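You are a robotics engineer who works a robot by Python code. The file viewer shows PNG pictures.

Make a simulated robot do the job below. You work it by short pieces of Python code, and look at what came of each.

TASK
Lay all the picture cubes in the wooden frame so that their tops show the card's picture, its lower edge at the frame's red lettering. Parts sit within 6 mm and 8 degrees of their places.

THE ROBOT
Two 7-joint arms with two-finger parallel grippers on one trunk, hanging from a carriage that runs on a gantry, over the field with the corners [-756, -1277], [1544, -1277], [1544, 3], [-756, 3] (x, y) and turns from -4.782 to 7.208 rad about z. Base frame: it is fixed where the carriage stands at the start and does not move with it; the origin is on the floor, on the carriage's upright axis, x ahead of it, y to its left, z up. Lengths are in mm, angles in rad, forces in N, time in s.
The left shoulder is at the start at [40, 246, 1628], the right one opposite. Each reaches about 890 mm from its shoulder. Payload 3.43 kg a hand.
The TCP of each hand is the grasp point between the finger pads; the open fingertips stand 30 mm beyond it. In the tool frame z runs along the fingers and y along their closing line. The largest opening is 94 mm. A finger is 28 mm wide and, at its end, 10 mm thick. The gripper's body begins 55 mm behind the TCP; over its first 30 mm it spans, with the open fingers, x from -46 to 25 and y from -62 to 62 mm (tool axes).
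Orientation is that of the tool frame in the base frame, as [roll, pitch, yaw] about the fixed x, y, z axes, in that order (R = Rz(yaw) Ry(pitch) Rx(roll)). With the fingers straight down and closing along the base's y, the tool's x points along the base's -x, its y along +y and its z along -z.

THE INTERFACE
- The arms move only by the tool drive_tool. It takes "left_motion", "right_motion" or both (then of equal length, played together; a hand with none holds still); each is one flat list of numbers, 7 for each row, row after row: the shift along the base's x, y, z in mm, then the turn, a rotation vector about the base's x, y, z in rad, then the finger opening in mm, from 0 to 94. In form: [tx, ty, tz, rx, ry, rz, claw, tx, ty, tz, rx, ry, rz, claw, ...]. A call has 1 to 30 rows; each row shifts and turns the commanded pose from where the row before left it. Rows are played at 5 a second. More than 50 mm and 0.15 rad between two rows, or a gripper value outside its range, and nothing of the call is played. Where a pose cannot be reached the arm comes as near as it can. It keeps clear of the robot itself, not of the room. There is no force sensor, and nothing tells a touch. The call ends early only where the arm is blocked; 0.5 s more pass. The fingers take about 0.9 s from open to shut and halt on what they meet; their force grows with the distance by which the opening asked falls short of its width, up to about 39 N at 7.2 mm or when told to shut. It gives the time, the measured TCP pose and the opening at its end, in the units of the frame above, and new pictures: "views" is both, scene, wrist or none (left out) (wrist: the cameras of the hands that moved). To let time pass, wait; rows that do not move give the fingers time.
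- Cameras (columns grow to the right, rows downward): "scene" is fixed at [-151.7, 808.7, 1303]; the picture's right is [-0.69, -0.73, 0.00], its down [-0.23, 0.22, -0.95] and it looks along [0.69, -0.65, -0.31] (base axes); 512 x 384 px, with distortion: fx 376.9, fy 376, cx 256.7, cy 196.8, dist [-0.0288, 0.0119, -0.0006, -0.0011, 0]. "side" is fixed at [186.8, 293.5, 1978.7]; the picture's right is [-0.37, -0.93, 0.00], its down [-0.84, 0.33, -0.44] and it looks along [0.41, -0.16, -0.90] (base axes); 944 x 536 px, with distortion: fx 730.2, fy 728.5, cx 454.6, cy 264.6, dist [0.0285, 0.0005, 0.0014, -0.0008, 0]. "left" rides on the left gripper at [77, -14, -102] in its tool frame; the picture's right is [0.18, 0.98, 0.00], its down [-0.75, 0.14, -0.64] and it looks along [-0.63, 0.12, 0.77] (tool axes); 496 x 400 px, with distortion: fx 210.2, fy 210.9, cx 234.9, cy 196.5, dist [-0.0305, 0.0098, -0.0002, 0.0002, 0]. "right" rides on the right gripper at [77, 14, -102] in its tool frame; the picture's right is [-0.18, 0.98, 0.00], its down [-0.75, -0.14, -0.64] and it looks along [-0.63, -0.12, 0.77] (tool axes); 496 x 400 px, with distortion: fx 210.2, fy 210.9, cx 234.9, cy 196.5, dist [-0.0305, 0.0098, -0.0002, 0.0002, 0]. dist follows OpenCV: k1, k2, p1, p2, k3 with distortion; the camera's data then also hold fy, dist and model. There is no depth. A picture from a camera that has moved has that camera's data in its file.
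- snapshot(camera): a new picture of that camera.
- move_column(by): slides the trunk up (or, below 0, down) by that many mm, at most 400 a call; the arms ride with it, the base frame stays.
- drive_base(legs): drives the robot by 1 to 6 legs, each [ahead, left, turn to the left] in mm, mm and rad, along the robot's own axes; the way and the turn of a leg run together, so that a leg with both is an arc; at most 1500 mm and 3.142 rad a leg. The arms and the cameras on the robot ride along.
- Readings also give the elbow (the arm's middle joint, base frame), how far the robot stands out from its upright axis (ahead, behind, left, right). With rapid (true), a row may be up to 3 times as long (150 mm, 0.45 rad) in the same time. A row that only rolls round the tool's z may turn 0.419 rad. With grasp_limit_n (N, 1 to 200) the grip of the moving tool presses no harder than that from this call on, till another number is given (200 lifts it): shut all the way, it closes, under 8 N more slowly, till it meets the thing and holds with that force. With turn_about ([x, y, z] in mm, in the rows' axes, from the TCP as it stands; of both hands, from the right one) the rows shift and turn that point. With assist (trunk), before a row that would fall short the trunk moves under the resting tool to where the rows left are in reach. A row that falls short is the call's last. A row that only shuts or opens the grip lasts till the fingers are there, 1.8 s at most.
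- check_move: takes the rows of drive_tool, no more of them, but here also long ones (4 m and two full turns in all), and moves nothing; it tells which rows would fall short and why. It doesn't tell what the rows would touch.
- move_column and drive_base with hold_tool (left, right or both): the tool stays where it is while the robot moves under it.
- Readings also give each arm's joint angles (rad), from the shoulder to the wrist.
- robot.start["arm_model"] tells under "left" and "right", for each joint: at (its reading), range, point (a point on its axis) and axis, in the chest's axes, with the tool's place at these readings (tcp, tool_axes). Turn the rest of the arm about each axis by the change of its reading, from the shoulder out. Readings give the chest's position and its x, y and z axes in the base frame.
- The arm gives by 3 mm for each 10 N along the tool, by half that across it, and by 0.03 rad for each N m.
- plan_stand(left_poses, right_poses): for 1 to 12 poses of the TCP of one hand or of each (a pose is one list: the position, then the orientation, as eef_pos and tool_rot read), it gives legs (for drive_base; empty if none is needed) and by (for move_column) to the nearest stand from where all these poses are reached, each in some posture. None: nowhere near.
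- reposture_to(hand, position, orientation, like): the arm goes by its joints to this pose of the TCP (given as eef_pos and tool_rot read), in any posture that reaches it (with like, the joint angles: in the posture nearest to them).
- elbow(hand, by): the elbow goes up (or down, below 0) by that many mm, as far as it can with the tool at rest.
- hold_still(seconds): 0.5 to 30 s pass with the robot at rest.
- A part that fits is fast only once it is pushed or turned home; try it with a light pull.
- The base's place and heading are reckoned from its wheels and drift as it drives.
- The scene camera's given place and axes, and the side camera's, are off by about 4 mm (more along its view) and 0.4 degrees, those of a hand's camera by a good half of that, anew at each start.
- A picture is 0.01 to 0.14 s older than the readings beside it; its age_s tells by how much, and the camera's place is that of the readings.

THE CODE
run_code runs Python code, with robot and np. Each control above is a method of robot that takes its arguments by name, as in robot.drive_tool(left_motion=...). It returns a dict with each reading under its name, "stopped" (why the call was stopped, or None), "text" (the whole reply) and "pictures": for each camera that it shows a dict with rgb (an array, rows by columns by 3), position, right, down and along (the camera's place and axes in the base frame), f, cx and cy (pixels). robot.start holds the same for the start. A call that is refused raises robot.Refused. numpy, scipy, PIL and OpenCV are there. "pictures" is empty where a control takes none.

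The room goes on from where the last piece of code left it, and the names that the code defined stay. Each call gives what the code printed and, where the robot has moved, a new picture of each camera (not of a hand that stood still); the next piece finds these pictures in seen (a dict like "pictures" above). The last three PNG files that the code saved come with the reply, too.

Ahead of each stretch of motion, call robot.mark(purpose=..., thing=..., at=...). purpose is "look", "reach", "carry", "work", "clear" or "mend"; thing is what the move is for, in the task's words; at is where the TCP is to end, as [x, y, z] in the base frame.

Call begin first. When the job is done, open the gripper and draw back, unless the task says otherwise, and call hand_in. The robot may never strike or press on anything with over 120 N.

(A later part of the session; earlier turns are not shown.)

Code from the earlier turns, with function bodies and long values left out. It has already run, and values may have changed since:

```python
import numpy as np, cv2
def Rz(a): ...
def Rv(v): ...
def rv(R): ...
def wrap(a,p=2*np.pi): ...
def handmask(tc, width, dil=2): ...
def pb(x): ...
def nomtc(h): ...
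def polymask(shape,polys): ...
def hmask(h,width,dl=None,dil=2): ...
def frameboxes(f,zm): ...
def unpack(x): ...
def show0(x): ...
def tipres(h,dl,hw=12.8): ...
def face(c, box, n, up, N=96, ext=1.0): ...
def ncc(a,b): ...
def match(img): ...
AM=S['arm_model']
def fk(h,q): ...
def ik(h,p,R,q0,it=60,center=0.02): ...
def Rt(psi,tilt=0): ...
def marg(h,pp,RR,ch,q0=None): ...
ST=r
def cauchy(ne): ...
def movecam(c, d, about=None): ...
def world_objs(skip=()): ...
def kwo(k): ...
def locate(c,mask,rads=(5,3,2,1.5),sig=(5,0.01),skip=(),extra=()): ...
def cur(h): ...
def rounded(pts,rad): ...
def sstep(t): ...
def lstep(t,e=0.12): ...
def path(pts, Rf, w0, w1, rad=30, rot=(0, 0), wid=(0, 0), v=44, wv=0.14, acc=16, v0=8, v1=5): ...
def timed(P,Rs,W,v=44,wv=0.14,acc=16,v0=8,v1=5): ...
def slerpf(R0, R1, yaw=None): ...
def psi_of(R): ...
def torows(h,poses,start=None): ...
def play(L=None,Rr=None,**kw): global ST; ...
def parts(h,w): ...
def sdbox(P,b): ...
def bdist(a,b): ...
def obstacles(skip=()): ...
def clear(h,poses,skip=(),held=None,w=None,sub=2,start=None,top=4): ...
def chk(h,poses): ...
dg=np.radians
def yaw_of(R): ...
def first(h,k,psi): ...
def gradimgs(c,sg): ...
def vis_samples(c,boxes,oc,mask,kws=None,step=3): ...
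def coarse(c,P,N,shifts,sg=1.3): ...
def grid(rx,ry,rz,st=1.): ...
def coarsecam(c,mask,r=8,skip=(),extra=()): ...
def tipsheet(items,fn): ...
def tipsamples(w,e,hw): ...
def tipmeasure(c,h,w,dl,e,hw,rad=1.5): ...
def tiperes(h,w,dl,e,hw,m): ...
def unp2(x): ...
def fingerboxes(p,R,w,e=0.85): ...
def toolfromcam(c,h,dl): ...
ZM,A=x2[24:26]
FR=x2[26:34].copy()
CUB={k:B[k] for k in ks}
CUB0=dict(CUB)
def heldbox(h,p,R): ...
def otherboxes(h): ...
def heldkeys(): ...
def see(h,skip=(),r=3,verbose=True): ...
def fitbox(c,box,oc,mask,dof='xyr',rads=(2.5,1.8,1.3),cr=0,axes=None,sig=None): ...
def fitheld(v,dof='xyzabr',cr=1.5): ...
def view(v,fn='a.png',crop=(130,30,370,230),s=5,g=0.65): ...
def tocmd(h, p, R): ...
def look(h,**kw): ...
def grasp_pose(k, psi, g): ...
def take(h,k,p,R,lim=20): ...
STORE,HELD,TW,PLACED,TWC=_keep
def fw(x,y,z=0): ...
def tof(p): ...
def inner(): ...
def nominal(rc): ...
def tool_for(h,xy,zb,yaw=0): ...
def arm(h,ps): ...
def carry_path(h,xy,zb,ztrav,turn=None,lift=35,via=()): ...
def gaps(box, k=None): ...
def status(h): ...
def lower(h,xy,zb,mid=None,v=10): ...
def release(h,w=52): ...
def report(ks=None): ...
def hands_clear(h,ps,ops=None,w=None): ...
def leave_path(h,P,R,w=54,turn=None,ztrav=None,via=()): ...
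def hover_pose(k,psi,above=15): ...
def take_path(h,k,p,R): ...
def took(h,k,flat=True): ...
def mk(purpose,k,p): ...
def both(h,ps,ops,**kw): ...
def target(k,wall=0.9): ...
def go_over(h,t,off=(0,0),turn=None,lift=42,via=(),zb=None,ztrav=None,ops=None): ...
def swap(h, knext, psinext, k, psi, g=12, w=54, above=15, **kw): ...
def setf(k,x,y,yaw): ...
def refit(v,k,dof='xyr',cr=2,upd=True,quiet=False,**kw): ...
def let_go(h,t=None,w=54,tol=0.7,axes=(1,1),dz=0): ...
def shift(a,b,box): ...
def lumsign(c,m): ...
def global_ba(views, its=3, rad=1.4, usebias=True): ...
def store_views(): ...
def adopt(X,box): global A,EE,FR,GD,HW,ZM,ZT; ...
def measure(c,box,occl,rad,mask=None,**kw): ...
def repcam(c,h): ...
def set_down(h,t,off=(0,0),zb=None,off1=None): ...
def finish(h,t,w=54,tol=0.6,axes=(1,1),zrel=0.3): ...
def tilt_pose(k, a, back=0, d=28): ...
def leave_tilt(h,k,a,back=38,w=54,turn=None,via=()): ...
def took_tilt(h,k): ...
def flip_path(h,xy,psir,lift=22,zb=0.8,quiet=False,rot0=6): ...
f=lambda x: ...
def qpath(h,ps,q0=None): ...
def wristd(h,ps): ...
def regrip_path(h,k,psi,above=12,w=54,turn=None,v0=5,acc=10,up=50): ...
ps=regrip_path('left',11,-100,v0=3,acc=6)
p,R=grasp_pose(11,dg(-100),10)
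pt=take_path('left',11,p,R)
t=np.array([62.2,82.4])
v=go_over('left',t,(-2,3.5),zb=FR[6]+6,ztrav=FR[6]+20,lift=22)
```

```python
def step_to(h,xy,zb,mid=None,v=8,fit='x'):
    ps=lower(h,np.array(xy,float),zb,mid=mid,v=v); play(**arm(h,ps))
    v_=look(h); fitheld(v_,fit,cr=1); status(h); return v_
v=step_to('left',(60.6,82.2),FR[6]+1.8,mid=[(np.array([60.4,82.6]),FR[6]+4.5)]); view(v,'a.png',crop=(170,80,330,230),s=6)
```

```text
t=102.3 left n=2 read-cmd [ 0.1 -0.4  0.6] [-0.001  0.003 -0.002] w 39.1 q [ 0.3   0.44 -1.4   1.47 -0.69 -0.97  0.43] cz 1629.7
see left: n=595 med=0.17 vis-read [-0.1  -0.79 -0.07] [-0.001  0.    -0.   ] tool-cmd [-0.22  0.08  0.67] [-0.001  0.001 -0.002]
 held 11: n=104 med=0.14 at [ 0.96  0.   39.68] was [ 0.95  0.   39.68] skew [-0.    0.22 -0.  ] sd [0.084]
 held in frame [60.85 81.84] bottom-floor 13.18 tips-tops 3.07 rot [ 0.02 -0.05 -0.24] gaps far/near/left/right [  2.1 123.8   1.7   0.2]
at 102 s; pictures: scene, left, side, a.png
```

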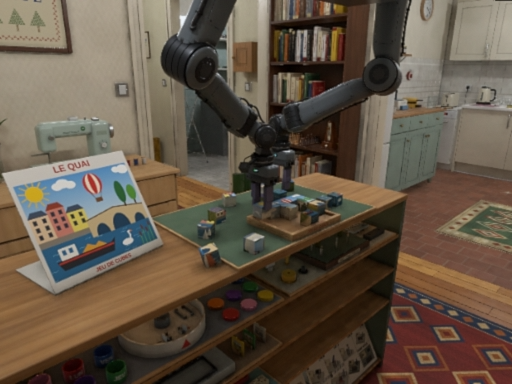

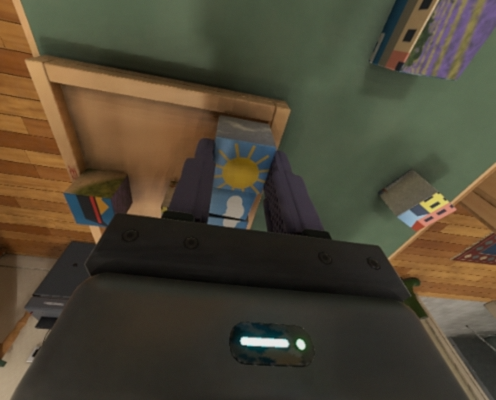

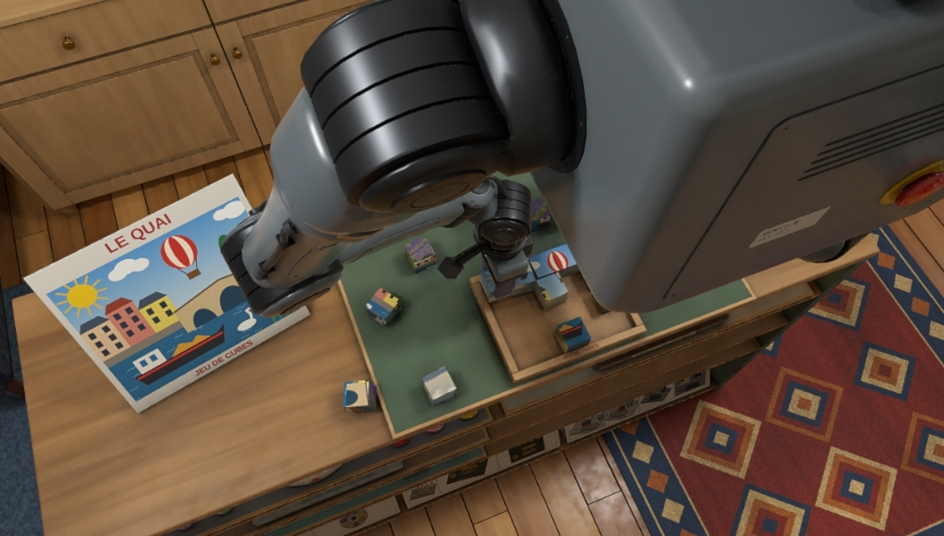

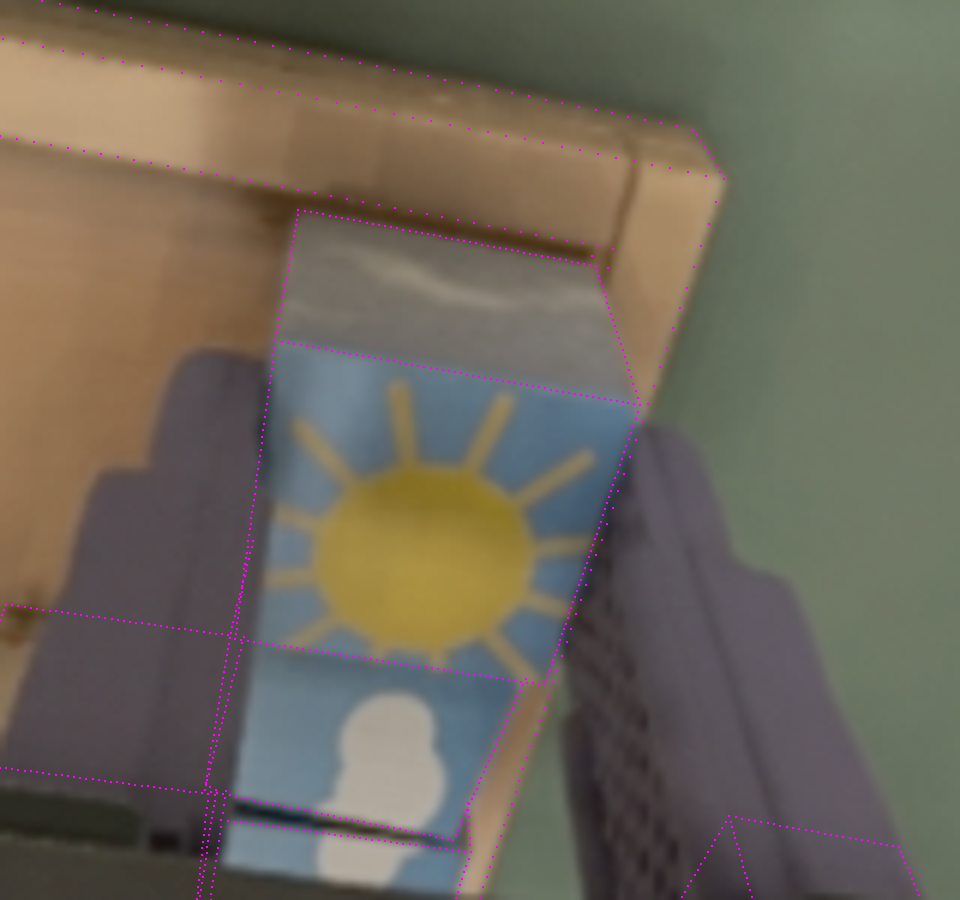

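```python
t=np.array([62.2,82.6])
v=step_to('left',t,FR[7]+0.6,mid=[(np.array([60.9,82.0]),FR[6]-2),(t,FR[7]+3)])
v=finish('left',t,tol=1.0)
def iksim(h,poses,q0,center=0.0):
    ch=np.array(ST['chest position']); Rc=np.array(ST['chest axes']); rg=np.array(AM[h]['range']); q=np.array(q0,float); out=[]
    for P,Q,_ in poses:
        p=Rc@(P-ch); R=Rc@Q
        for k in range(8):
            pp,RR,pts,axs=fk(h,q); e=np.r_[(p-pp)/300,rv(R@RR.T)]; J=np.vstack([np.cross(axs,pp-pts).T/300,axs.T])
            dq=J.T@np.linalg.solve(J@J.T+1e-4*np.eye(6),e); dq*=min(1,.3/max(1e-9,np.abs(dq).max())); q=np.clip(q+dq,rg[:,0],rg[:,1])
        out.append(np.r_[q,np.linalg.norm(fk(h,q)[0]-p)])
    return np.array(out)
def flipsim(h,c0,psi0,a,c1,psir,q0,n=16):
    R0=Rt(psi0,dg(a)); R1=Rt(dg(psir),dg(a-90)); f=slerpf(R0,R1,wrap(dg(psir)-psi0)); ps=[]
    for t_ in np.linspace(0,1,n):
        R=f(t_); c=c0+(np.r_[c1,c0[2]]-c0)*t_+[0,0,22*min(1,5*t_,5*(1-t_))]; ps.append((c-28*R[:,2],R,0))
    return iksim(h,ps,q0)
Q=flipsim('left',CUB0[11][0],dg(-2),45,(562,149),-10,[-0.02,0.51,-1.88,1.1,1.13,-0.49,1.18]); print('check against the last flip',Q[-1].round(2))
for a in(45,55):
    p,R=tilt_pose(12,a); p0,R0,_=cur('left'); f=slerpf(R0,R,psi_of(R)-psi_of(R0))
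    Q0=iksim('left',[(p0+(p-p0)*t_+[0,0,40*np.sin(np.pi*t_)],f(t_),0) for t_ in np.linspace(0,1,14)],ST['left_joint angles'])[-1]; print(a,'pick',Q0.round(2))
    for psir in(-135,-90,-45,0,45,90):
        Q=flipsim('left',CUB[12][0],psi_of(R),a,(520,185),psir,Q0[:7]); print('  ',psir,Q[-1].round(2),'maxstep',np.abs(np.diff(Q[:,:7],axis=0)).max().round(2),'minq4',Q[:,3].min().round(2))
```

```text
t=103.2 left n=3 read-cmd [-0.6  0.6 -1.1] [-0.     0.002 -0.004] w 39.1 q [ 0.3   0.42 -1.42  1.41 -0.64 -0.94  0.4 ] cz 1629.7
see left: n=588 med=0.20 vis-read [ 0.33  0.03 -1.21] [ 0.001  0.001 -0.001] tool-cmd [0.41 0.01 0.05] [-0.     0.003 -0.006]
 held 11: n=79 med=0.17 at [ 1.06  0.   39.68] was [ 0.96  0.   39.68] skew [-0.    0.22 -0.  ] sd [0.107]
 held in frame [62.78 82.66] bottom-floor -0.02 tips-tops -10.14 rot [ 0.05  0.07 -0.21] gaps far/near/left/right [  0.2 125.8   0.9   1. ]
 finish [0. 0. 0.] 0
t=103.9 left n=1 read-cmd [-0.6  0.5 -1.2] [-0.     0.002 -0.004] w 54.1 q [ 0.3   0.42 -1.42  1.41 -0.64 -0.94  0.4 ] cz 1629.7
see left: n=637 med=0.23 vis-read [ 0.36  0.09 -1.22] [ 0.001  0.001 -0.001] tool-cmd [ 0.44 -0.05  0.05] [-0.     0.003 -0.006]
 cube 11: n=131 med=0.22 moved [0.19 0.02 0.  ] [0.   0.   0.64] sd [0.12 0.1  0.01] 
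  11 (0, 0) [62.97 82.68] off nominal [1.3 0.4] yaw 0.43 gaps [ -0.  125.9   0.8   1. ]
check against the last flip [ 0.48 -0.06 -0.8   0.04 -1.14 -0.87  1.23  0.  ]
45 pick [-0.4   0.39 -1.34  1.02  1.11 -0.17  1.    0.  ]
   -135 [ 0.33  0.2  -2.21  1.15 -0.45 -1.57  0.24  0.  ] maxstep 0.22 minq4 1.02
   -90 [ 0.14  0.16 -1.41  0.93 -0.9  -1.56  0.68  0.  ] maxstep 0.22 minq4 0.93
   -45 [ 0.18  0.08 -0.88  0.64 -1.22 -1.36  1.13  0.  ] maxstep 0.26 minq4 0.64
   0 [ 0.21  0.18 -0.56  0.53 -1.34 -0.99  1.49  0.  ] maxstep 0.32 minq4 0.53
   45 [-0.    0.32 -0.22  0.69 -1.34 -0.62  1.82  0.  ] maxstep 0.29 minq4 0.69
   90 [-0.36  0.27  0.16  0.94 -1.19 -0.3   2.09  0.  ] maxstep 0.28 minq4 0.94
55 pick [-0.42  0.17 -1.2   0.61  1.22  0.13  1.12  0.  ]
   -135 [ 0.41  0.32 -2.25  1.34 -0.23 -1.44  0.04  0.  ] maxstep 0.37 minq4 0.61
   -90 [ 0.14  0.33 -1.44  1.19 -0.77 -1.45  0.57  0.  ] maxstep 0.36 minq4 0.61
   -45 [ 0.06  0.24 -0.87  1.   -1.16 -1.33  1.12  0.  ] maxstep 0.35 minq4 0.61
   0 [-0.01  0.28 -0.49  0.95 -1.29 -1.06  1.54  0.  ] maxstep 0.34 minq4 0.61
   45 [-0.22  0.29 -0.08  1.05 -1.24 -0.8   1.83  0.  ] maxstep 0.33 minq4 0.61
   90 [-0.48  0.13  0.31  1.19 -1.09 -0.57  2.06  0.  ] maxstep 0.32 minq4 0.61
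at 104 s; pictures: scene, left, side
```

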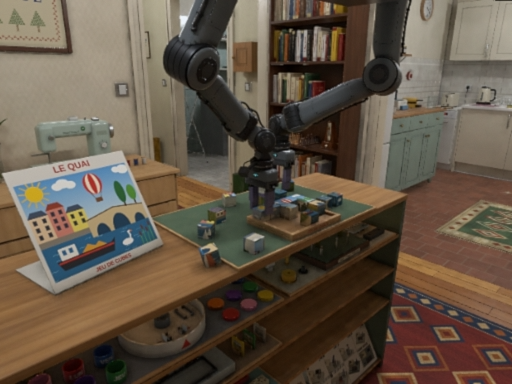

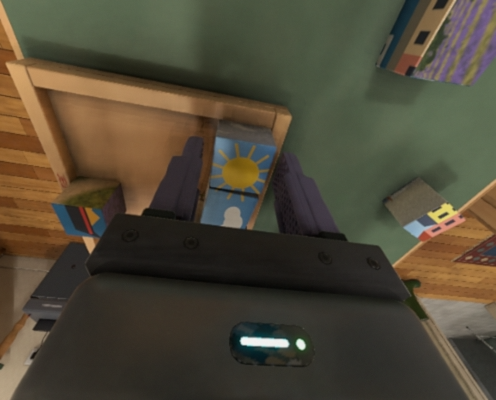

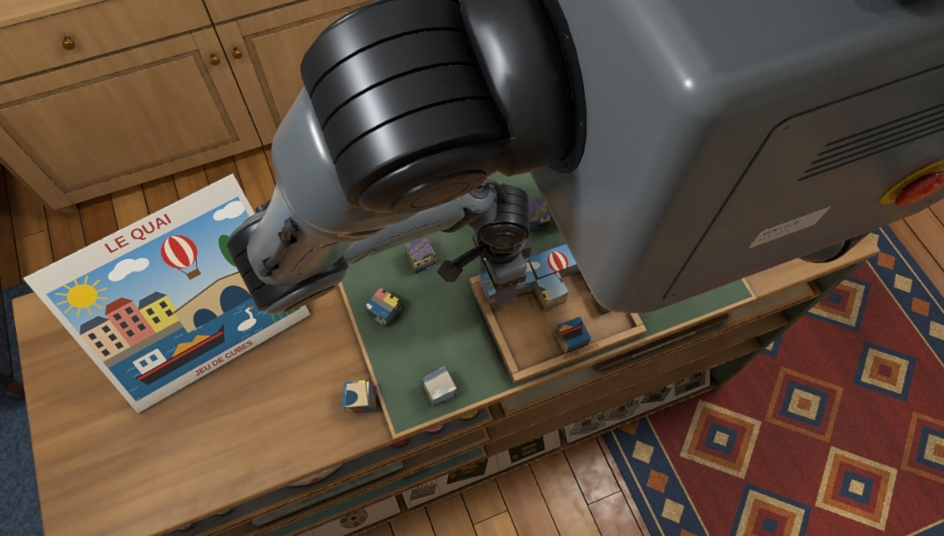

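```python
v=look('right',verbose=False); refit(v,7)
pl=leave_tilt('left',12,50,back=34); print(iksim('left',pl,ST['left_joint angles'])[-1].round(2))
p,R=grasp_pose(7,dg(-88),11); pt=take_path('right',7,p,R)
mk('reach',7,p); both('right',pt,pl,grasp_limit_n=20); assert 37.5<ST['right_width']<41
took('right',7)
t=np.array([-61.3,-82.9])
v=go_over('right',t,(-4,2.5)); refit(v,15,cr=0); status('right'); view(v,'a.png',crop=(130,30,370,230),s=4.5)
```

```text
cube 7: n=142 med=0.23 moved [0.43 0.19 0.  ] [0.   0.   0.87] sd [0.13 0.1  0.01] 
 leave n 17 turn 96 clear [(6.6, ('tip', 11), 0), (8.4, ('tip', 12), 16), (9.3, ('tip', 13), 0), (10.2, ('fing', 11), 0), (12.1, ('fing', 13), 0), (16.1, ('fing', 12), 16)] every row is in reach
[-0.46  0.35 -1.36  0.95  1.24 -0.09  1.02  0.  ]
 take clear [(4.8, ('tip', 7), 2), (4.8, ('fing', 7), 2), (18.8, ('fing', 4), 2)]
 hands (35, 'cam', 'wrist', 0)
t=107.8 left n=17 read-cmd [ 0.2 -0.3  0.3] [0.002 0.002 0.004] w 54.1 q [-0.47  0.35 -1.32  0.97  1.23 -0.06  1.  ] cz 1628.3
t=107.8 right n=17 read-cmd [-3.2 -0.9  0.3] [-0.001 -0.     0.004] w 39.2 q [-0.15 -0.14 -0.3   1.22  0.39 -1.09  1.44] cz 1628.3
see right: n=570 med=0.25 vis-read [ 0.16 -0.34  0.94] [ 0.    -0.002 -0.001] tool-cmd [-2.91 -1.41  0.47] [-0.001 -0.     0.006]
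 cube was at [-0.76  0.44 38.9 ] skew [0.08 0.25 0.43]
 held 7: n=102 med=0.27 at [-0.92  0.   38.9 ] was [-0.76  0.   38.9 ] skew [0.   0.25 0.  ] sd [0.122]
 carry n 15 turn 87 clear [(4.7, ('held', 15), 14), (18.0, ('held', 10), 9), (18.0, ('held', 2), 11), (18.1, ('held', 20), 7)] every row is in reach
 hands (99,)
t=111.3 right n=15 read-cmd [-3.2 -2.4 -0.7] [-0.    -0.002 -0.001] w 39.2 q [-0.35  0.46 -1.09  1.74  0.29 -1.16  0.88] cz 1627.9
see right: n=752 med=0.17 vis-read [-0.03 -0.54  0.69] [ 0.    -0.    -0.001] tool-cmd [-2.77 -1.97 -0.91] [ 0.    -0.    -0.001]
 held 7: n=114 med=0.16 at [-1.1  0.  38.9] was [-0.92  0.   38.9 ] skew [0.   0.25 0.  ] sd [0.081]
 held in frame [-65.   -80.97] bottom-floor 43.05 tips-tops 32.18 rot [ 0.    0.04 -0.39] gaps far/near/left/right [ 3.7 -2.1 43.9  2.6]
 cube 15: n=24 med=0.13 moved [-0.2  -0.62  0.  ] [0.   0.   0.85] sd [0.26 0.56 0.02] WEAK
 held in frame [-65.   -80.97] bottom-floor 43.05 tips-tops 32.18 rot [ 0.    0.04 -0.39] gaps far/near/left/right [ 3.7 -2.1 43.9  2.6]
at 111 s; pictures: scene, right, left, side, a.png
```

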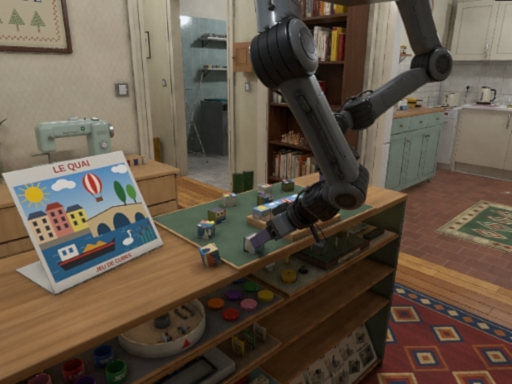

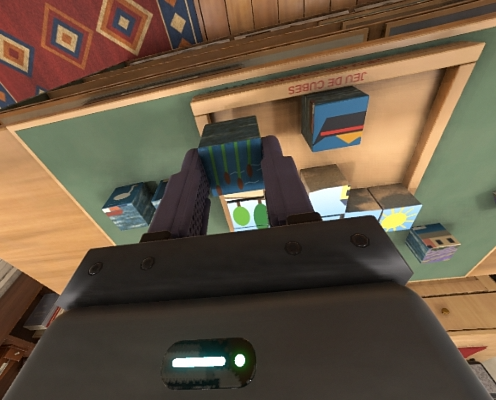

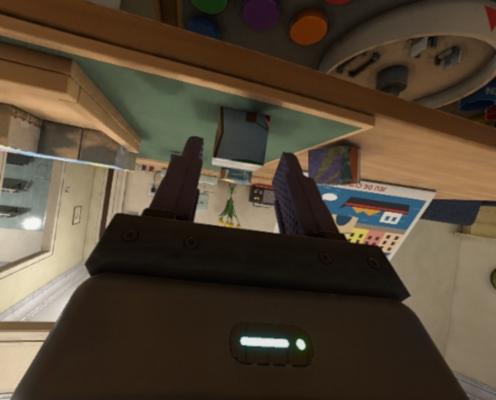

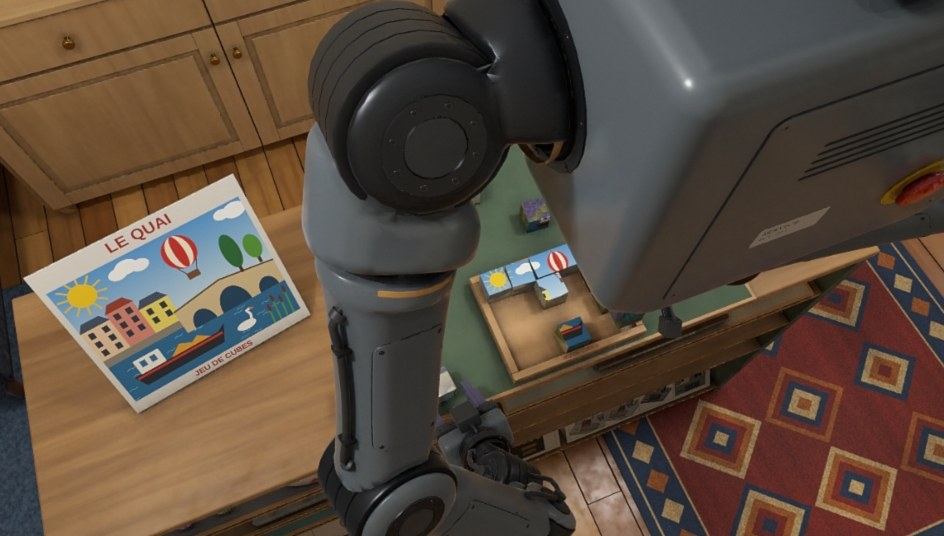

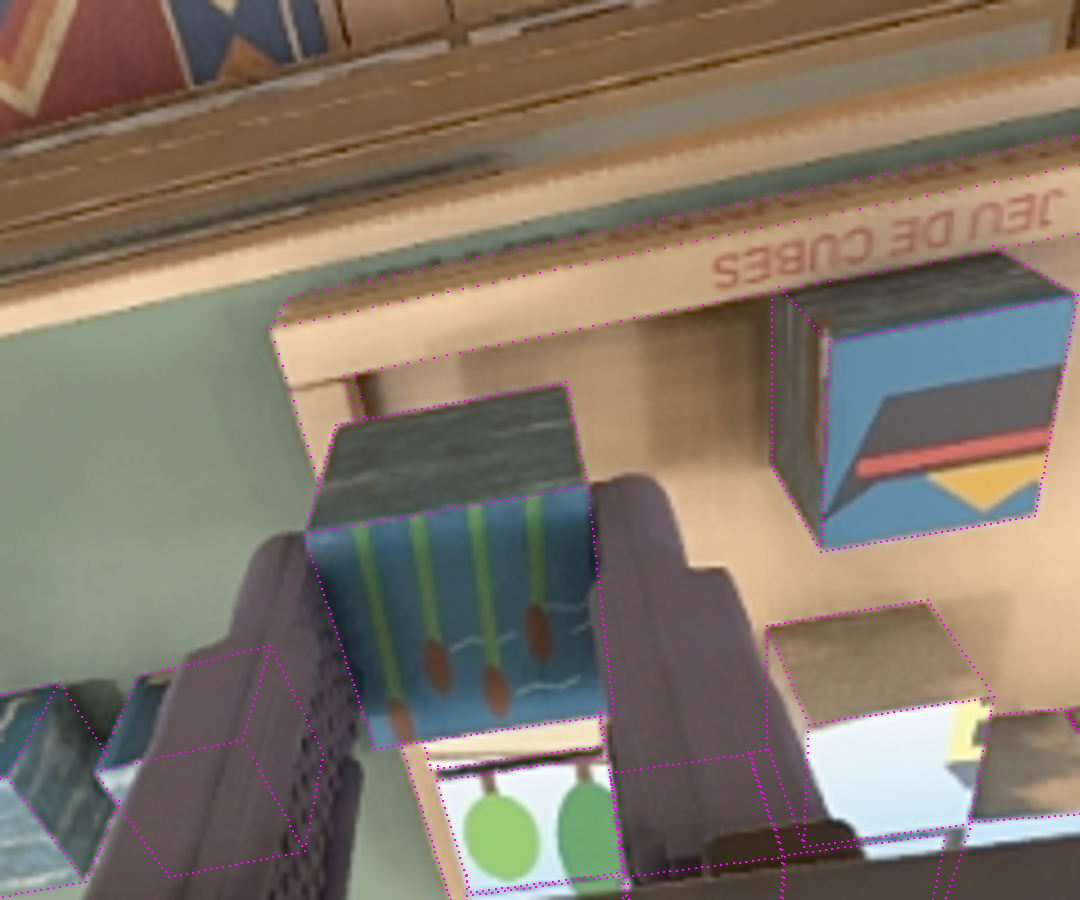

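```python
v=step_to('right',(-60.6,-81.3),FR[6]+2.2,mid=[(np.array([-65.2,-81.0]),FR[7]+A-6),(np.array([-64,-81.2]),FR[6]+10),(np.array([-60.6,-81.3]),FR[6]+4)],v=12); view(v,'a.png',crop=(170,80,330,230),s=6)
```

```text
t=112.5 right n=5 read-cmd [-2.  -3.1 -1.9] [ 0.001  0.001 -0.001] w 39.2 q [-0.34  0.41 -1.04  1.63  0.23 -1.09  0.88] cz 1627.9
see right: n=772 med=0.16 vis-read [-0.82  0.45  0.51] [ 0.001  0.    -0.   ] tool-cmd [-1.76 -2.65 -0.63] [0.001 0.    0.   ]
 held 7: n=112 med=0.22 at [-1.03  0.   38.9 ] was [-1.1  0.  38.9] skew [0.   0.25 0.  ] sd [0.1]
 held in frame [-59.69 -81.96] bottom-floor 13.62 tips-tops 2.74 rot [0.02 0.04 0.05] gaps far/near/left/right [-1.5  3.4 45.   1.7]
at 113 s; pictures: scene, right, side, a.png
```

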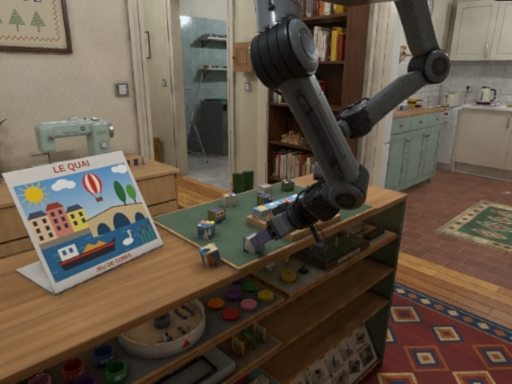

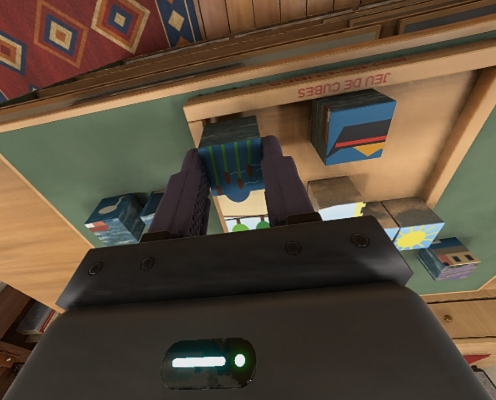

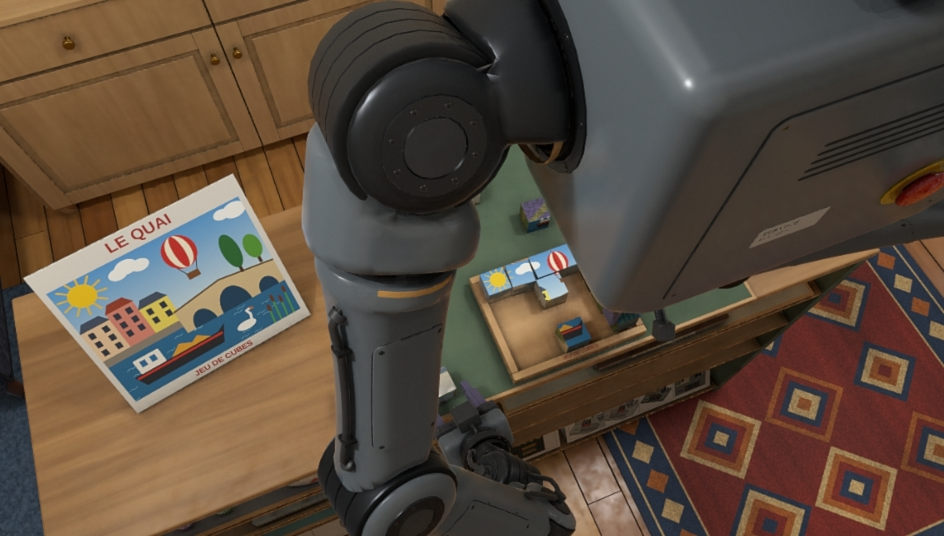

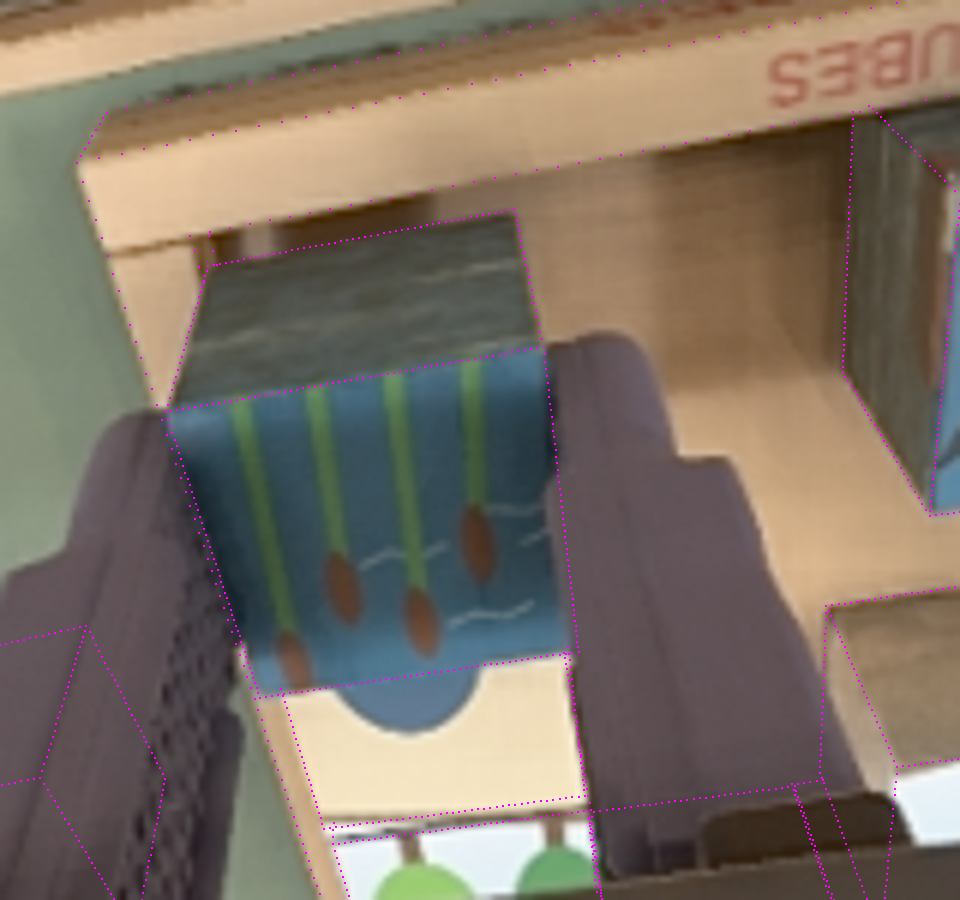

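```python
t=np.array([-61.7,-82.9]); setf(15,-20.0,-82.7,0)
v=step_to('right',t,FR[7]+0.6,mid=[(np.array([-60.6,-81.9]),FR[6]-2),(t,FR[7]+3)])
v=finish('right',t,tol=1.0); refit(v,15,cr=1); refit(v,19,cr=0); refit(v,16); refit(v,17)
def tilt_pose(k,a,back=0,d=None):
    d=d or DGR.get(k,28)
    n=CUB[k][1][:,2]; psi=np.arctan2(-n[1],-n[0]); R=Rt(psi,dg(a))
    return CUB[k][0]-(d+back)*R[:,2],R
DGR={17:37}
for a in(45,50):
    p,R=tilt_pose(17,a); print(a,clear('right',[(p,R,48)],start=(p-R[:,2]*30,R,48),sub=6,top=5))
    p0,R0,_=cur('right'); f=slerpf(R0,R,psi_of(R)-psi_of(R0))
    Q0=iksim('right',[(p0+(p-p0)*t_+[0,0,40*np.sin(np.pi*t_)],f(t_),0) for t_ in np.linspace(0,1,14)],ST['right_joint angles'])[-1]; print(a,'pick',Q0.round(2))
    for psir in(-135,-110,-90,-45,45,90,110,135):
        Q=flipsim('right',CUB[17][0],psi_of(R),a,(520,-255),psir,Q0[:7]); print('  ',psir,Q[-1].round(2),'maxstep',np.abs(np.diff(Q[:,:7],axis=0)).max().round(2),'minq4',Q[:,3].min().round(2))
```

```text
t=113.4 right n=3 read-cmd [-3.2 -3.  -0.5] [ 0.001 -0.    -0.   ] w 39.2 q [-0.33  0.4  -1.06  1.58  0.21 -1.06  0.92] cz 1627.7
see right: n=683 med=0.18 vis-read [-0.04 -1.55  0.24] [ 0.     0.001 -0.001] tool-cmd [-2.48 -2.49 -0.97] [ 0.001 -0.     0.   ]
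 held 7: n=83 med=0.21 at [-1.02  0.   38.9 ] was [-1.03  0.   38.9 ] skew [0.   0.25 0.  ] sd [0.11]
 held in frame [-62.4  -82.71] bottom-floor 0.26 tips-tops -10.65 rot [ 0.03 -0.04  0.01] gaps far/near/left/right [ 3.   0.7 45.8  0.9]
 finish [0. 0. 0.] 0
t=114.2 right n=1 read-cmd [-3.3 -3.  -0.5] [ 0.001 -0.    -0.   ] w 54.0 q [-0.33  0.4  -1.06  1.58  0.21 -1.06  0.92] cz 1627.7
see right: n=731 med=0.19 vis-read [ 0.05 -1.53  0.24] [ 0.     0.001 -0.001] tool-cmd [-2.58 -2.5  -1.05] [ 0.001 -0.001  0.   ]
 cube 7: n=136 med=0.21 moved [-0.07  0.26  0.  ] [0.   0.   0.11] sd [0.1  0.1  0.01] 
  7 (3, 4) [-62.48 -82.45] off nominal [-0.8 -0.1] yaw 0.12 gaps [ 3.   0.6 45.5  1.2]
 cube 15: n=64 med=0.10 moved [ 0.51 -0.22  0.  ] [0.   0.   0.58] sd [0.14 0.12 0.01] 
 cube 19: n=174 med=0.15 moved [-0.07  0.09  0.  ] [ 0.    0.   -0.25] sd [0.07 0.07 0.  ] 
Traceback (most recent call last):
  File "code62", line 4, in <module>
    v=finish('right',t,tol=1.0); refit(v,15,cr=1); refit(v,19,cr=0); refit(v,16); refit(v,17)
                                                                     ~~~~~^^^^^^
  File "code30", line 7, in refit
    try: b,ne,md,sd=fitbox(v['c'],CUB[k],oc,v['mask'],dof,cr=cr,**kw)
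                    ~~~~~~^^^^^^^^^^^^^^^^^^^^^^^^^^^^^^^^^^^^^^^^^^^
  File "code18", line 22, in coarse
    a=cv2.remap(gx,uv[...,0],uv[...,1],cv2.INTER_LINEAR); b=cv2.remap(gy,uv[...,0],uv[...,1],cv2.INTER_LINEAR)
cv2.error: OpenCV(4.12.0) /io/opencv/modules/imgproc/src/imgwarp.cpp:1703: error: (-215:Assertion failed) !_map1.empty() in function 'remap'
at 114 s; pictures: scene, right, side
```

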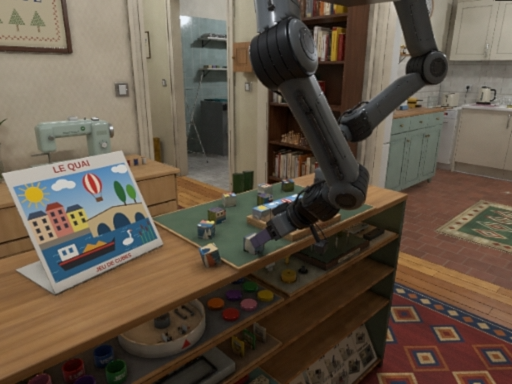

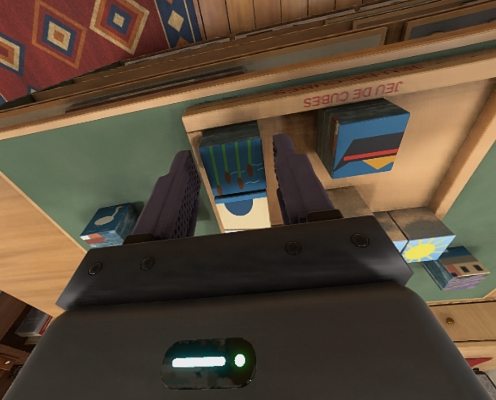

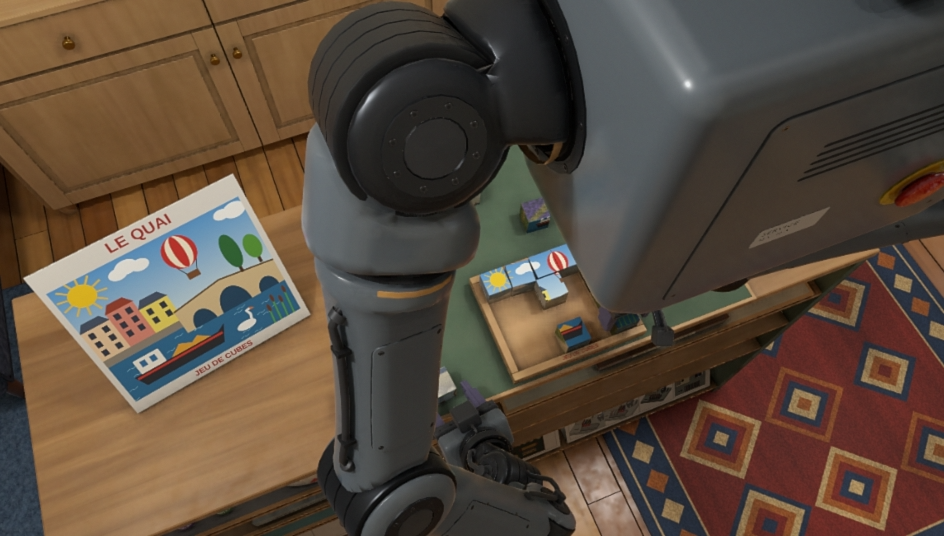

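```python
_coarse0=coarse
def coarse(c,P,N,shifts,sg=1.3):
    if len(P)<15: return np.zeros(3),0
    return _coarse0(c,P,N,shifts,sg)
def tilt_pose(k,a,back=0,d=None):
    d=d or DGR.get(k,28)
    n=CUB[k][1][:,2]; psi=np.arctan2(-n[1],-n[0]); R=Rt(psi,dg(a))
    return CUB[k][0]-(d+back)*R[:,2],R
DGR={17:37}
for a in(45,50):
    p,R=tilt_pose(17,a); print(a,clear('right',[(p,R,48)],start=(p-R[:,2]*30,R,48),sub=6,top=5))
    p0,R0,_=cur('right'); f=slerpf(R0,R,psi_of(R)-psi_of(R0))
    Q0=iksim('right',[(p0+(p-p0)*t_+[0,0,40*np.sin(np.pi*t_)],f(t_),0) for t_ in np.linspace(0,1,14)],ST['right_joint angles'])[-1]; print(a,'pick',Q0.round(2))
    for psir in(-135,-110,-90,-45,45,90,110,135):
        Q=flipsim('right',CUB[17][0],psi_of(R),a,(520,-255),psir,Q0[:7]); print('  ',psir,Q[-1].round(2),'maxstep',np.abs(np.diff(Q[:,:7],axis=0)).max().round(2),'minq4',Q[:,3].min().round(2))
```

```text
45 [(3.7, ('fing', 16), 0), (4.3, ('tip', 17), 0), (4.3, ('fing', 17), 0), (7.0, ('tip', 16), 0), (14.8, ('tip', 'mat'), 0)]
45 pick [-0.26  0.55 -1.42  1.18  0.98 -0.22  0.94  0.  ]
   -135 [-0.58 -0.01  0.53  1.09 -1.   -0.08  2.28  0.  ] maxstep 0.26 minq4 1.09
   -110 [-0.47  0.19  0.33  1.   -1.12 -0.18  2.19  0.  ] maxstep 0.27 minq4 1.0
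   -90 [-0.34  0.32  0.13  0.91 -1.21 -0.26  2.1   0.  ] maxstep 0.27 minq4 0.91
   -45 [ 0.04  0.38 -0.36  0.67 -1.34 -0.49  1.85  0.  ] maxstep 0.28 minq4 0.67
   45 [ 0.26  0.11 -1.08  0.61 -1.32 -1.17  1.28  0.  ] maxstep 0.26 minq4 0.61
   90 [ 0.18  0.17 -1.46  0.9  -1.08 -1.5   0.85  0.  ] maxstep 0.2 minq4 0.9
   110 [ 0.23  0.22 -1.77  1.04 -0.85 -1.55  0.61  0.  ] maxstep 0.19 minq4 1.04
   135 [ 0.36  0.22 -2.24  1.17 -0.53 -1.55  0.34  0.  ] maxstep 0.19 minq4 1.15
50 [(4.0, ('fing', 16), 0), (4.3, ('tip', 17), 0), (4.3, ('fing', 17), 0), (7.0, ('tip', 16), 0), (13.5, ('tip', 'mat'), 0)]
50 pick [-0.27  0.48 -1.44  1.05  1.07 -0.13  0.99  0.  ]
   -135 [-0.61 -0.07  0.55  1.2  -0.94 -0.21  2.29  0.  ] maxstep 0.26 minq4 1.01
   -110 [-0.52  0.14  0.36  1.13 -1.06 -0.3   2.21  0.  ] maxstep 0.27 minq4 1.01
   -90 [-0.41  0.28  0.16  1.06 -1.14 -0.36  2.14  0.  ] maxstep 0.27 minq4 1.01
   -45 [-0.06  0.41 -0.35  0.89 -1.29 -0.53  1.93  0.  ] maxstep 0.28 minq4 0.89
   45 [ 0.23  0.2  -1.11  0.81 -1.33 -1.14  1.35  0.  ] maxstep 0.24 minq4 0.81
   90 [ 0.2   0.25 -1.49  1.04 -1.05 -1.44  0.85  0.  ] maxstep 0.21 minq4 1.01
   110 [ 0.26  0.29 -1.8   1.16 -0.8  -1.49  0.58  0.  ] maxstep 0.21 minq4 1.01
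   135 [ 0.41  0.28 -2.27  1.27 -0.45 -1.49  0.27  0.  ] maxstep 0.21 minq4 1.01
at 114 s; pictures: none, as the robot has not moved
```

```python
v=look('left',verbose=False); refit(v,12)
pr=leave_tilt('right',17,48,back=30,w=48)
p,R=tilt_pose(12,50); pt=take_path('left',12,p,R)
mk('reach',12,p); both('left',pt,pr,grasp_limit_n=20); assert 37.5<ST['left_width']<41
v=took_tilt('left',12); fitheld(v,'xzb',cr=1); view(v,'a.png',crop=(150,60,350,230),s=5)
def flip_path(h,xy,psir,lift=30,zb=4,rot0=6,wv=0.12):
    k,hp,hR=HELD[h]; pw,Rw=TW[h]; c0=pw+Rw@hp; Rc0=Rw@hR
    n=Rc0[:,2]; ax=np.cross(n,[0,0,1]); R1=Rv(ax/np.linalg.norm(ax)*np.arccos(n[2]))@Rw
    turn=wrap(dg(psir)-psi_of(R1)); R1=Rz(turn)@R1
    c1=np.r_[xy,ZM+A/2+zb]; zt=c0[2]+lift
    pl=rounded([c0,np.r_[c0[:2],zt],np.r_[c1[:2],zt],c1],[(lift*.4,15),(15,lift*.3)])
    s=np.r_[0,np.cumsum(np.linalg.norm(np.diff(pl,axis=0),axis=1))]; u=np.linspace(0,s[-1],301); C=np.stack([np.interp(u,s,pl[:,i]) for i in range(3)],1)
    f=slerpf(Rw,R1,turn); Rs=[f(t) for t in lstep((u-rot0)/(s[-1]-rot0-12),0.25)]
    cm=[tocmd(h,c-R@hp,R) for c,R in zip(C,Rs)]
    ps=timed(np.array([c[0] for c in cm]),[c[1] for c in cm],np.zeros(len(cm)),v=40,wv=wv,acc=12,v0=8,v1=4)
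    Q=iksim(h,ps,ST[h+'_joint angles'])
    print(' flip',xy,psir,'n',len(ps),'clear',clear(h,ps,skip=heldkeys(),held=HELD[h][1:],w=44,top=4),chk(h,ps)['text'],'\n   q',Q[-1].round(2),'step',np.abs(np.diff(Q[:,:7],axis=0)).max().round(2),'minq4',Q[:,3].min().round(2),hands_clear(h,ps))
    return ps
for xy,ps_ in[((505,200),-45),((505,205),-70),((505,215),-90)]: flip_path('left',xy,ps_)
```

```text
cube 12: n=134 med=0.21 moved [0.15 0.13 0.  ] [-0.   -0.   -0.04] sd [0.29 0.22 0.01] WEAK
 leave n 10 turn 3 clear [(5.1, ('tip', 7), 0), (8.1, ('tip', 17), 9), (9.0, ('fing', 7), 0), (9.2, ('tip', 15), 0), (11.5, ('tip', 16), 9), (11.9, ('fing', 15), 0)] every row is in reach
 take clear [(6.7, ('tip', 12), 1), (6.7, ('fing', 12), 2), (7.5, ('tip', 'mat'), 3)]
 hands (99,)
t=116.6 left n=10 read-cmd [ 1.9  0.1 -1.2] [0.001 0.002 0.001] w 39.5 q [-0.42  0.3  -1.28  0.87  1.16 -0.04  1.03] cz 1627.9
t=116.6 right n=10 read-cmd [-2.9 -1.8 -0.4] [-0.    -0.002  0.001] w 48.3 q [-0.29  0.56 -1.48  1.2   1.1  -0.19  0.93] cz 1627.9
see left: n=278 med=0.26 vis-read [-1.77  1.34 -0.71] [-0.001 -0.001 -0.002] tool-cmd [ 0.26  1.23 -0.16] [ 0.003 -0.001 -0.   ]
 cube was at [-0.04 -0.7  27.64] squared by [ 0.1  -0.    0.07]
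 held 12: n=31 med=0.31 at [-0.41  0.   27.77] was [-0.04  0.   27.64] skew [ 0.   -0.16  0.  ] sd [0.436 0.868 0.019]
 flip (505, 200) -45 n 19 clear [(11.9, ('tip', 'mat'), 0), (18.4, ('fing', 'mat'), 0), (36.9, ('body', 'rim3'), 18)] every row is in reach 
   q [ 0.07  0.21 -0.85  0.91 -1.28 -1.37  1.21  0.  ] step 0.26 minq4 0.91 (99,)
 flip (505, 205) -70 n 21 clear [(11.9, ('tip', 'mat'), 0), (18.4, ('fing', 'mat'), 0), (38.7, ('body', 'rim0'), 20), (38.7, ('body', 'rim3'), 20)] every row is in reach 
   q [ 0.06  0.26 -1.11  1.04 -1.08 -1.49  0.9   0.  ] step 0.21 minq4 0.97 (99,)
 flip (505, 215) -90 n 23 clear [(12.0, ('tip', 'mat'), 0), (18.5, ('fing', 'mat'), 0)] every row is in reach 
   q [ 0.11  0.34 -1.42  1.16 -0.86 -1.52  0.65  0.  ] step 0.16 minq4 0.97 (99,)
at 117 s; pictures: scene, right, left, side, a.png
```

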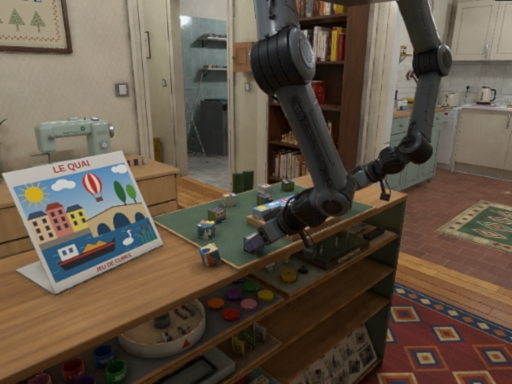

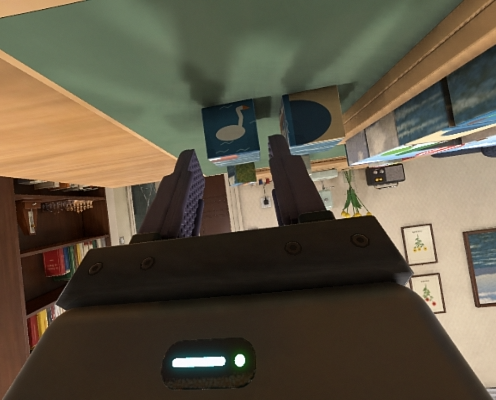

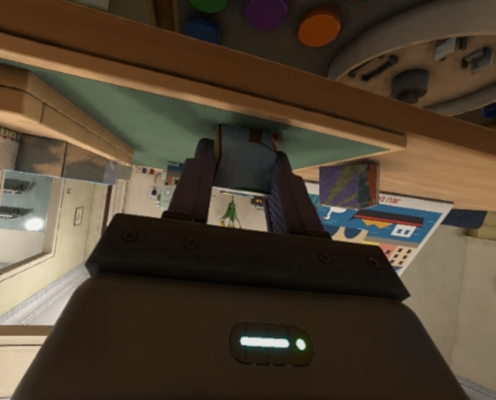

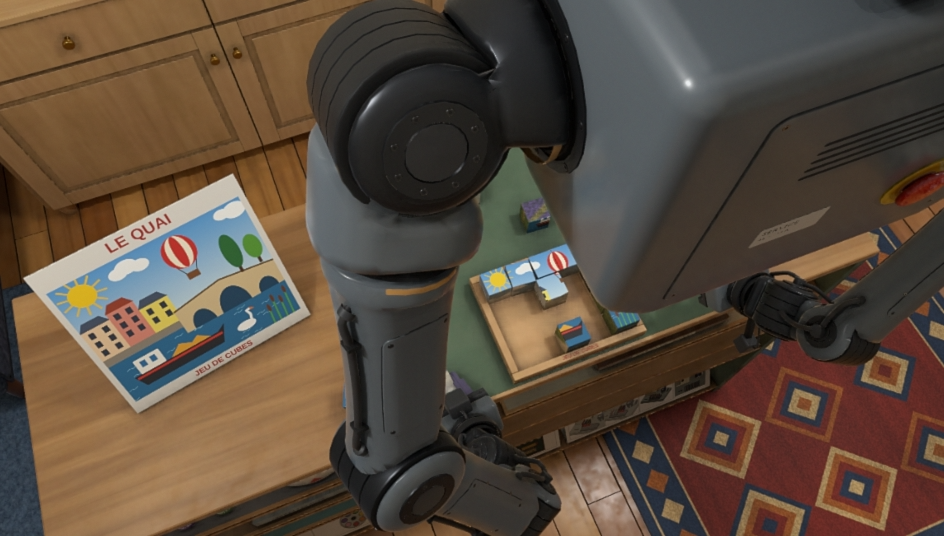

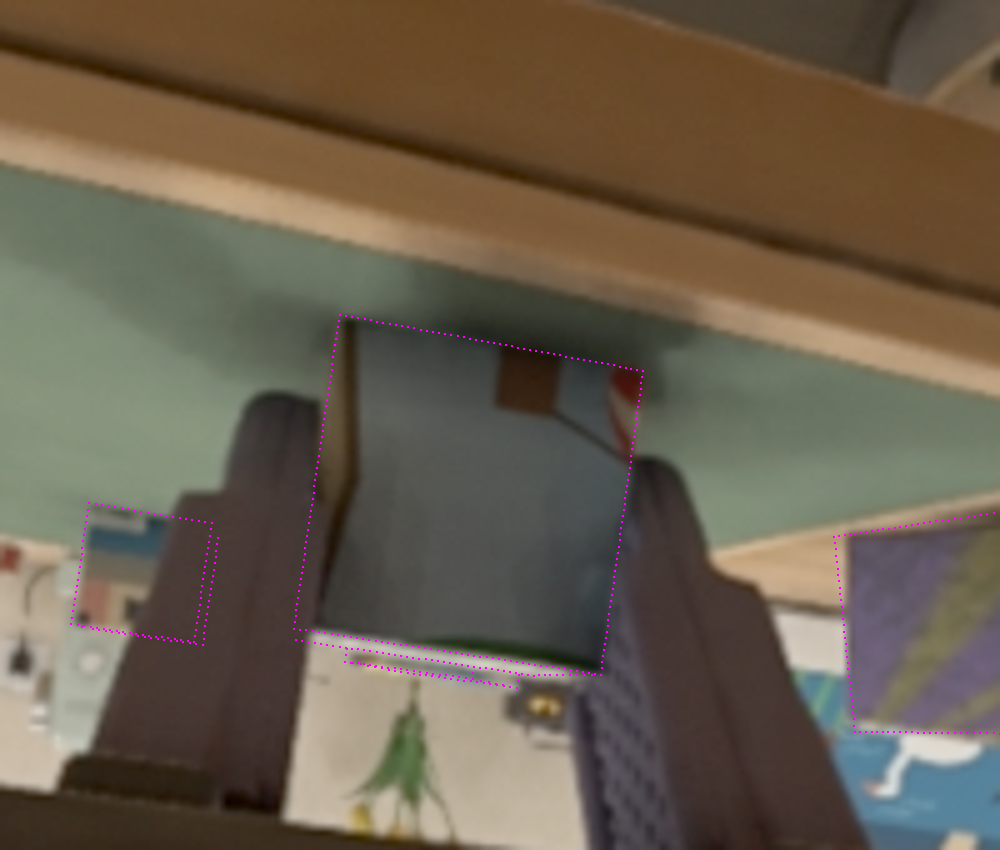

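```python
ps=flip_path('left',(515,203),-70)
mk('work',12,ps[-1][0]); both('left',ps,None)
v=look('left'); fitheld(v,'xzb',cr=2)
b=heldbox('left',*TW['left']); print(b[0],b[0][2]-A/2-ZM,np.degrees(rv(b[1]@Rz(-yaw_of(b[1])))),np.degrees(yaw_of(b[1]))); view(v,'a.png',crop=(130,30,370,230),s=4.5)
```

```text
flip (515, 203) -70 n 21 clear [(12.1, ('tip', 'mat'), 0), (18.5, ('fing', 'mat'), 0), (38.1, ('body', 'rim3'), 20), (39.6, ('body', 'rim0'), 20)] every row is in reach 
   q [ 0.08  0.24 -1.11  1.01 -1.11 -1.48  0.92  0.  ] step 0.21 minq4 0.98 (99,)
 hands (99,)
t=121.2 left n=21 read-cmd [2.2 0.1 1.2] [-0.004 -0.002  0.006] w 39.5 q [ 0.08  0.24 -1.11  1.02 -1.1  -1.48  0.91] cz 1628.0
see left: n=89 med=0.16 vis-read [-0.18 -0.82 -0.91] [-0.001  0.     0.   ] tool-cmd [ 0.91 -0.94 -0.57] [-0.003 -0.003  0.005]
 held 12: n=44 med=0.11 at [-0.31 -0.   27.38] was [-0.41  0.   27.77] skew [-0.   -0.05  0.  ] sd [0.286 0.67  0.019]
[515.655 200.585 881.785] 3.8943618465447116 [-0.163 -0.201 -0.   ] 20.427203078598872
at 121 s; pictures: scene, left, side, a.png
```

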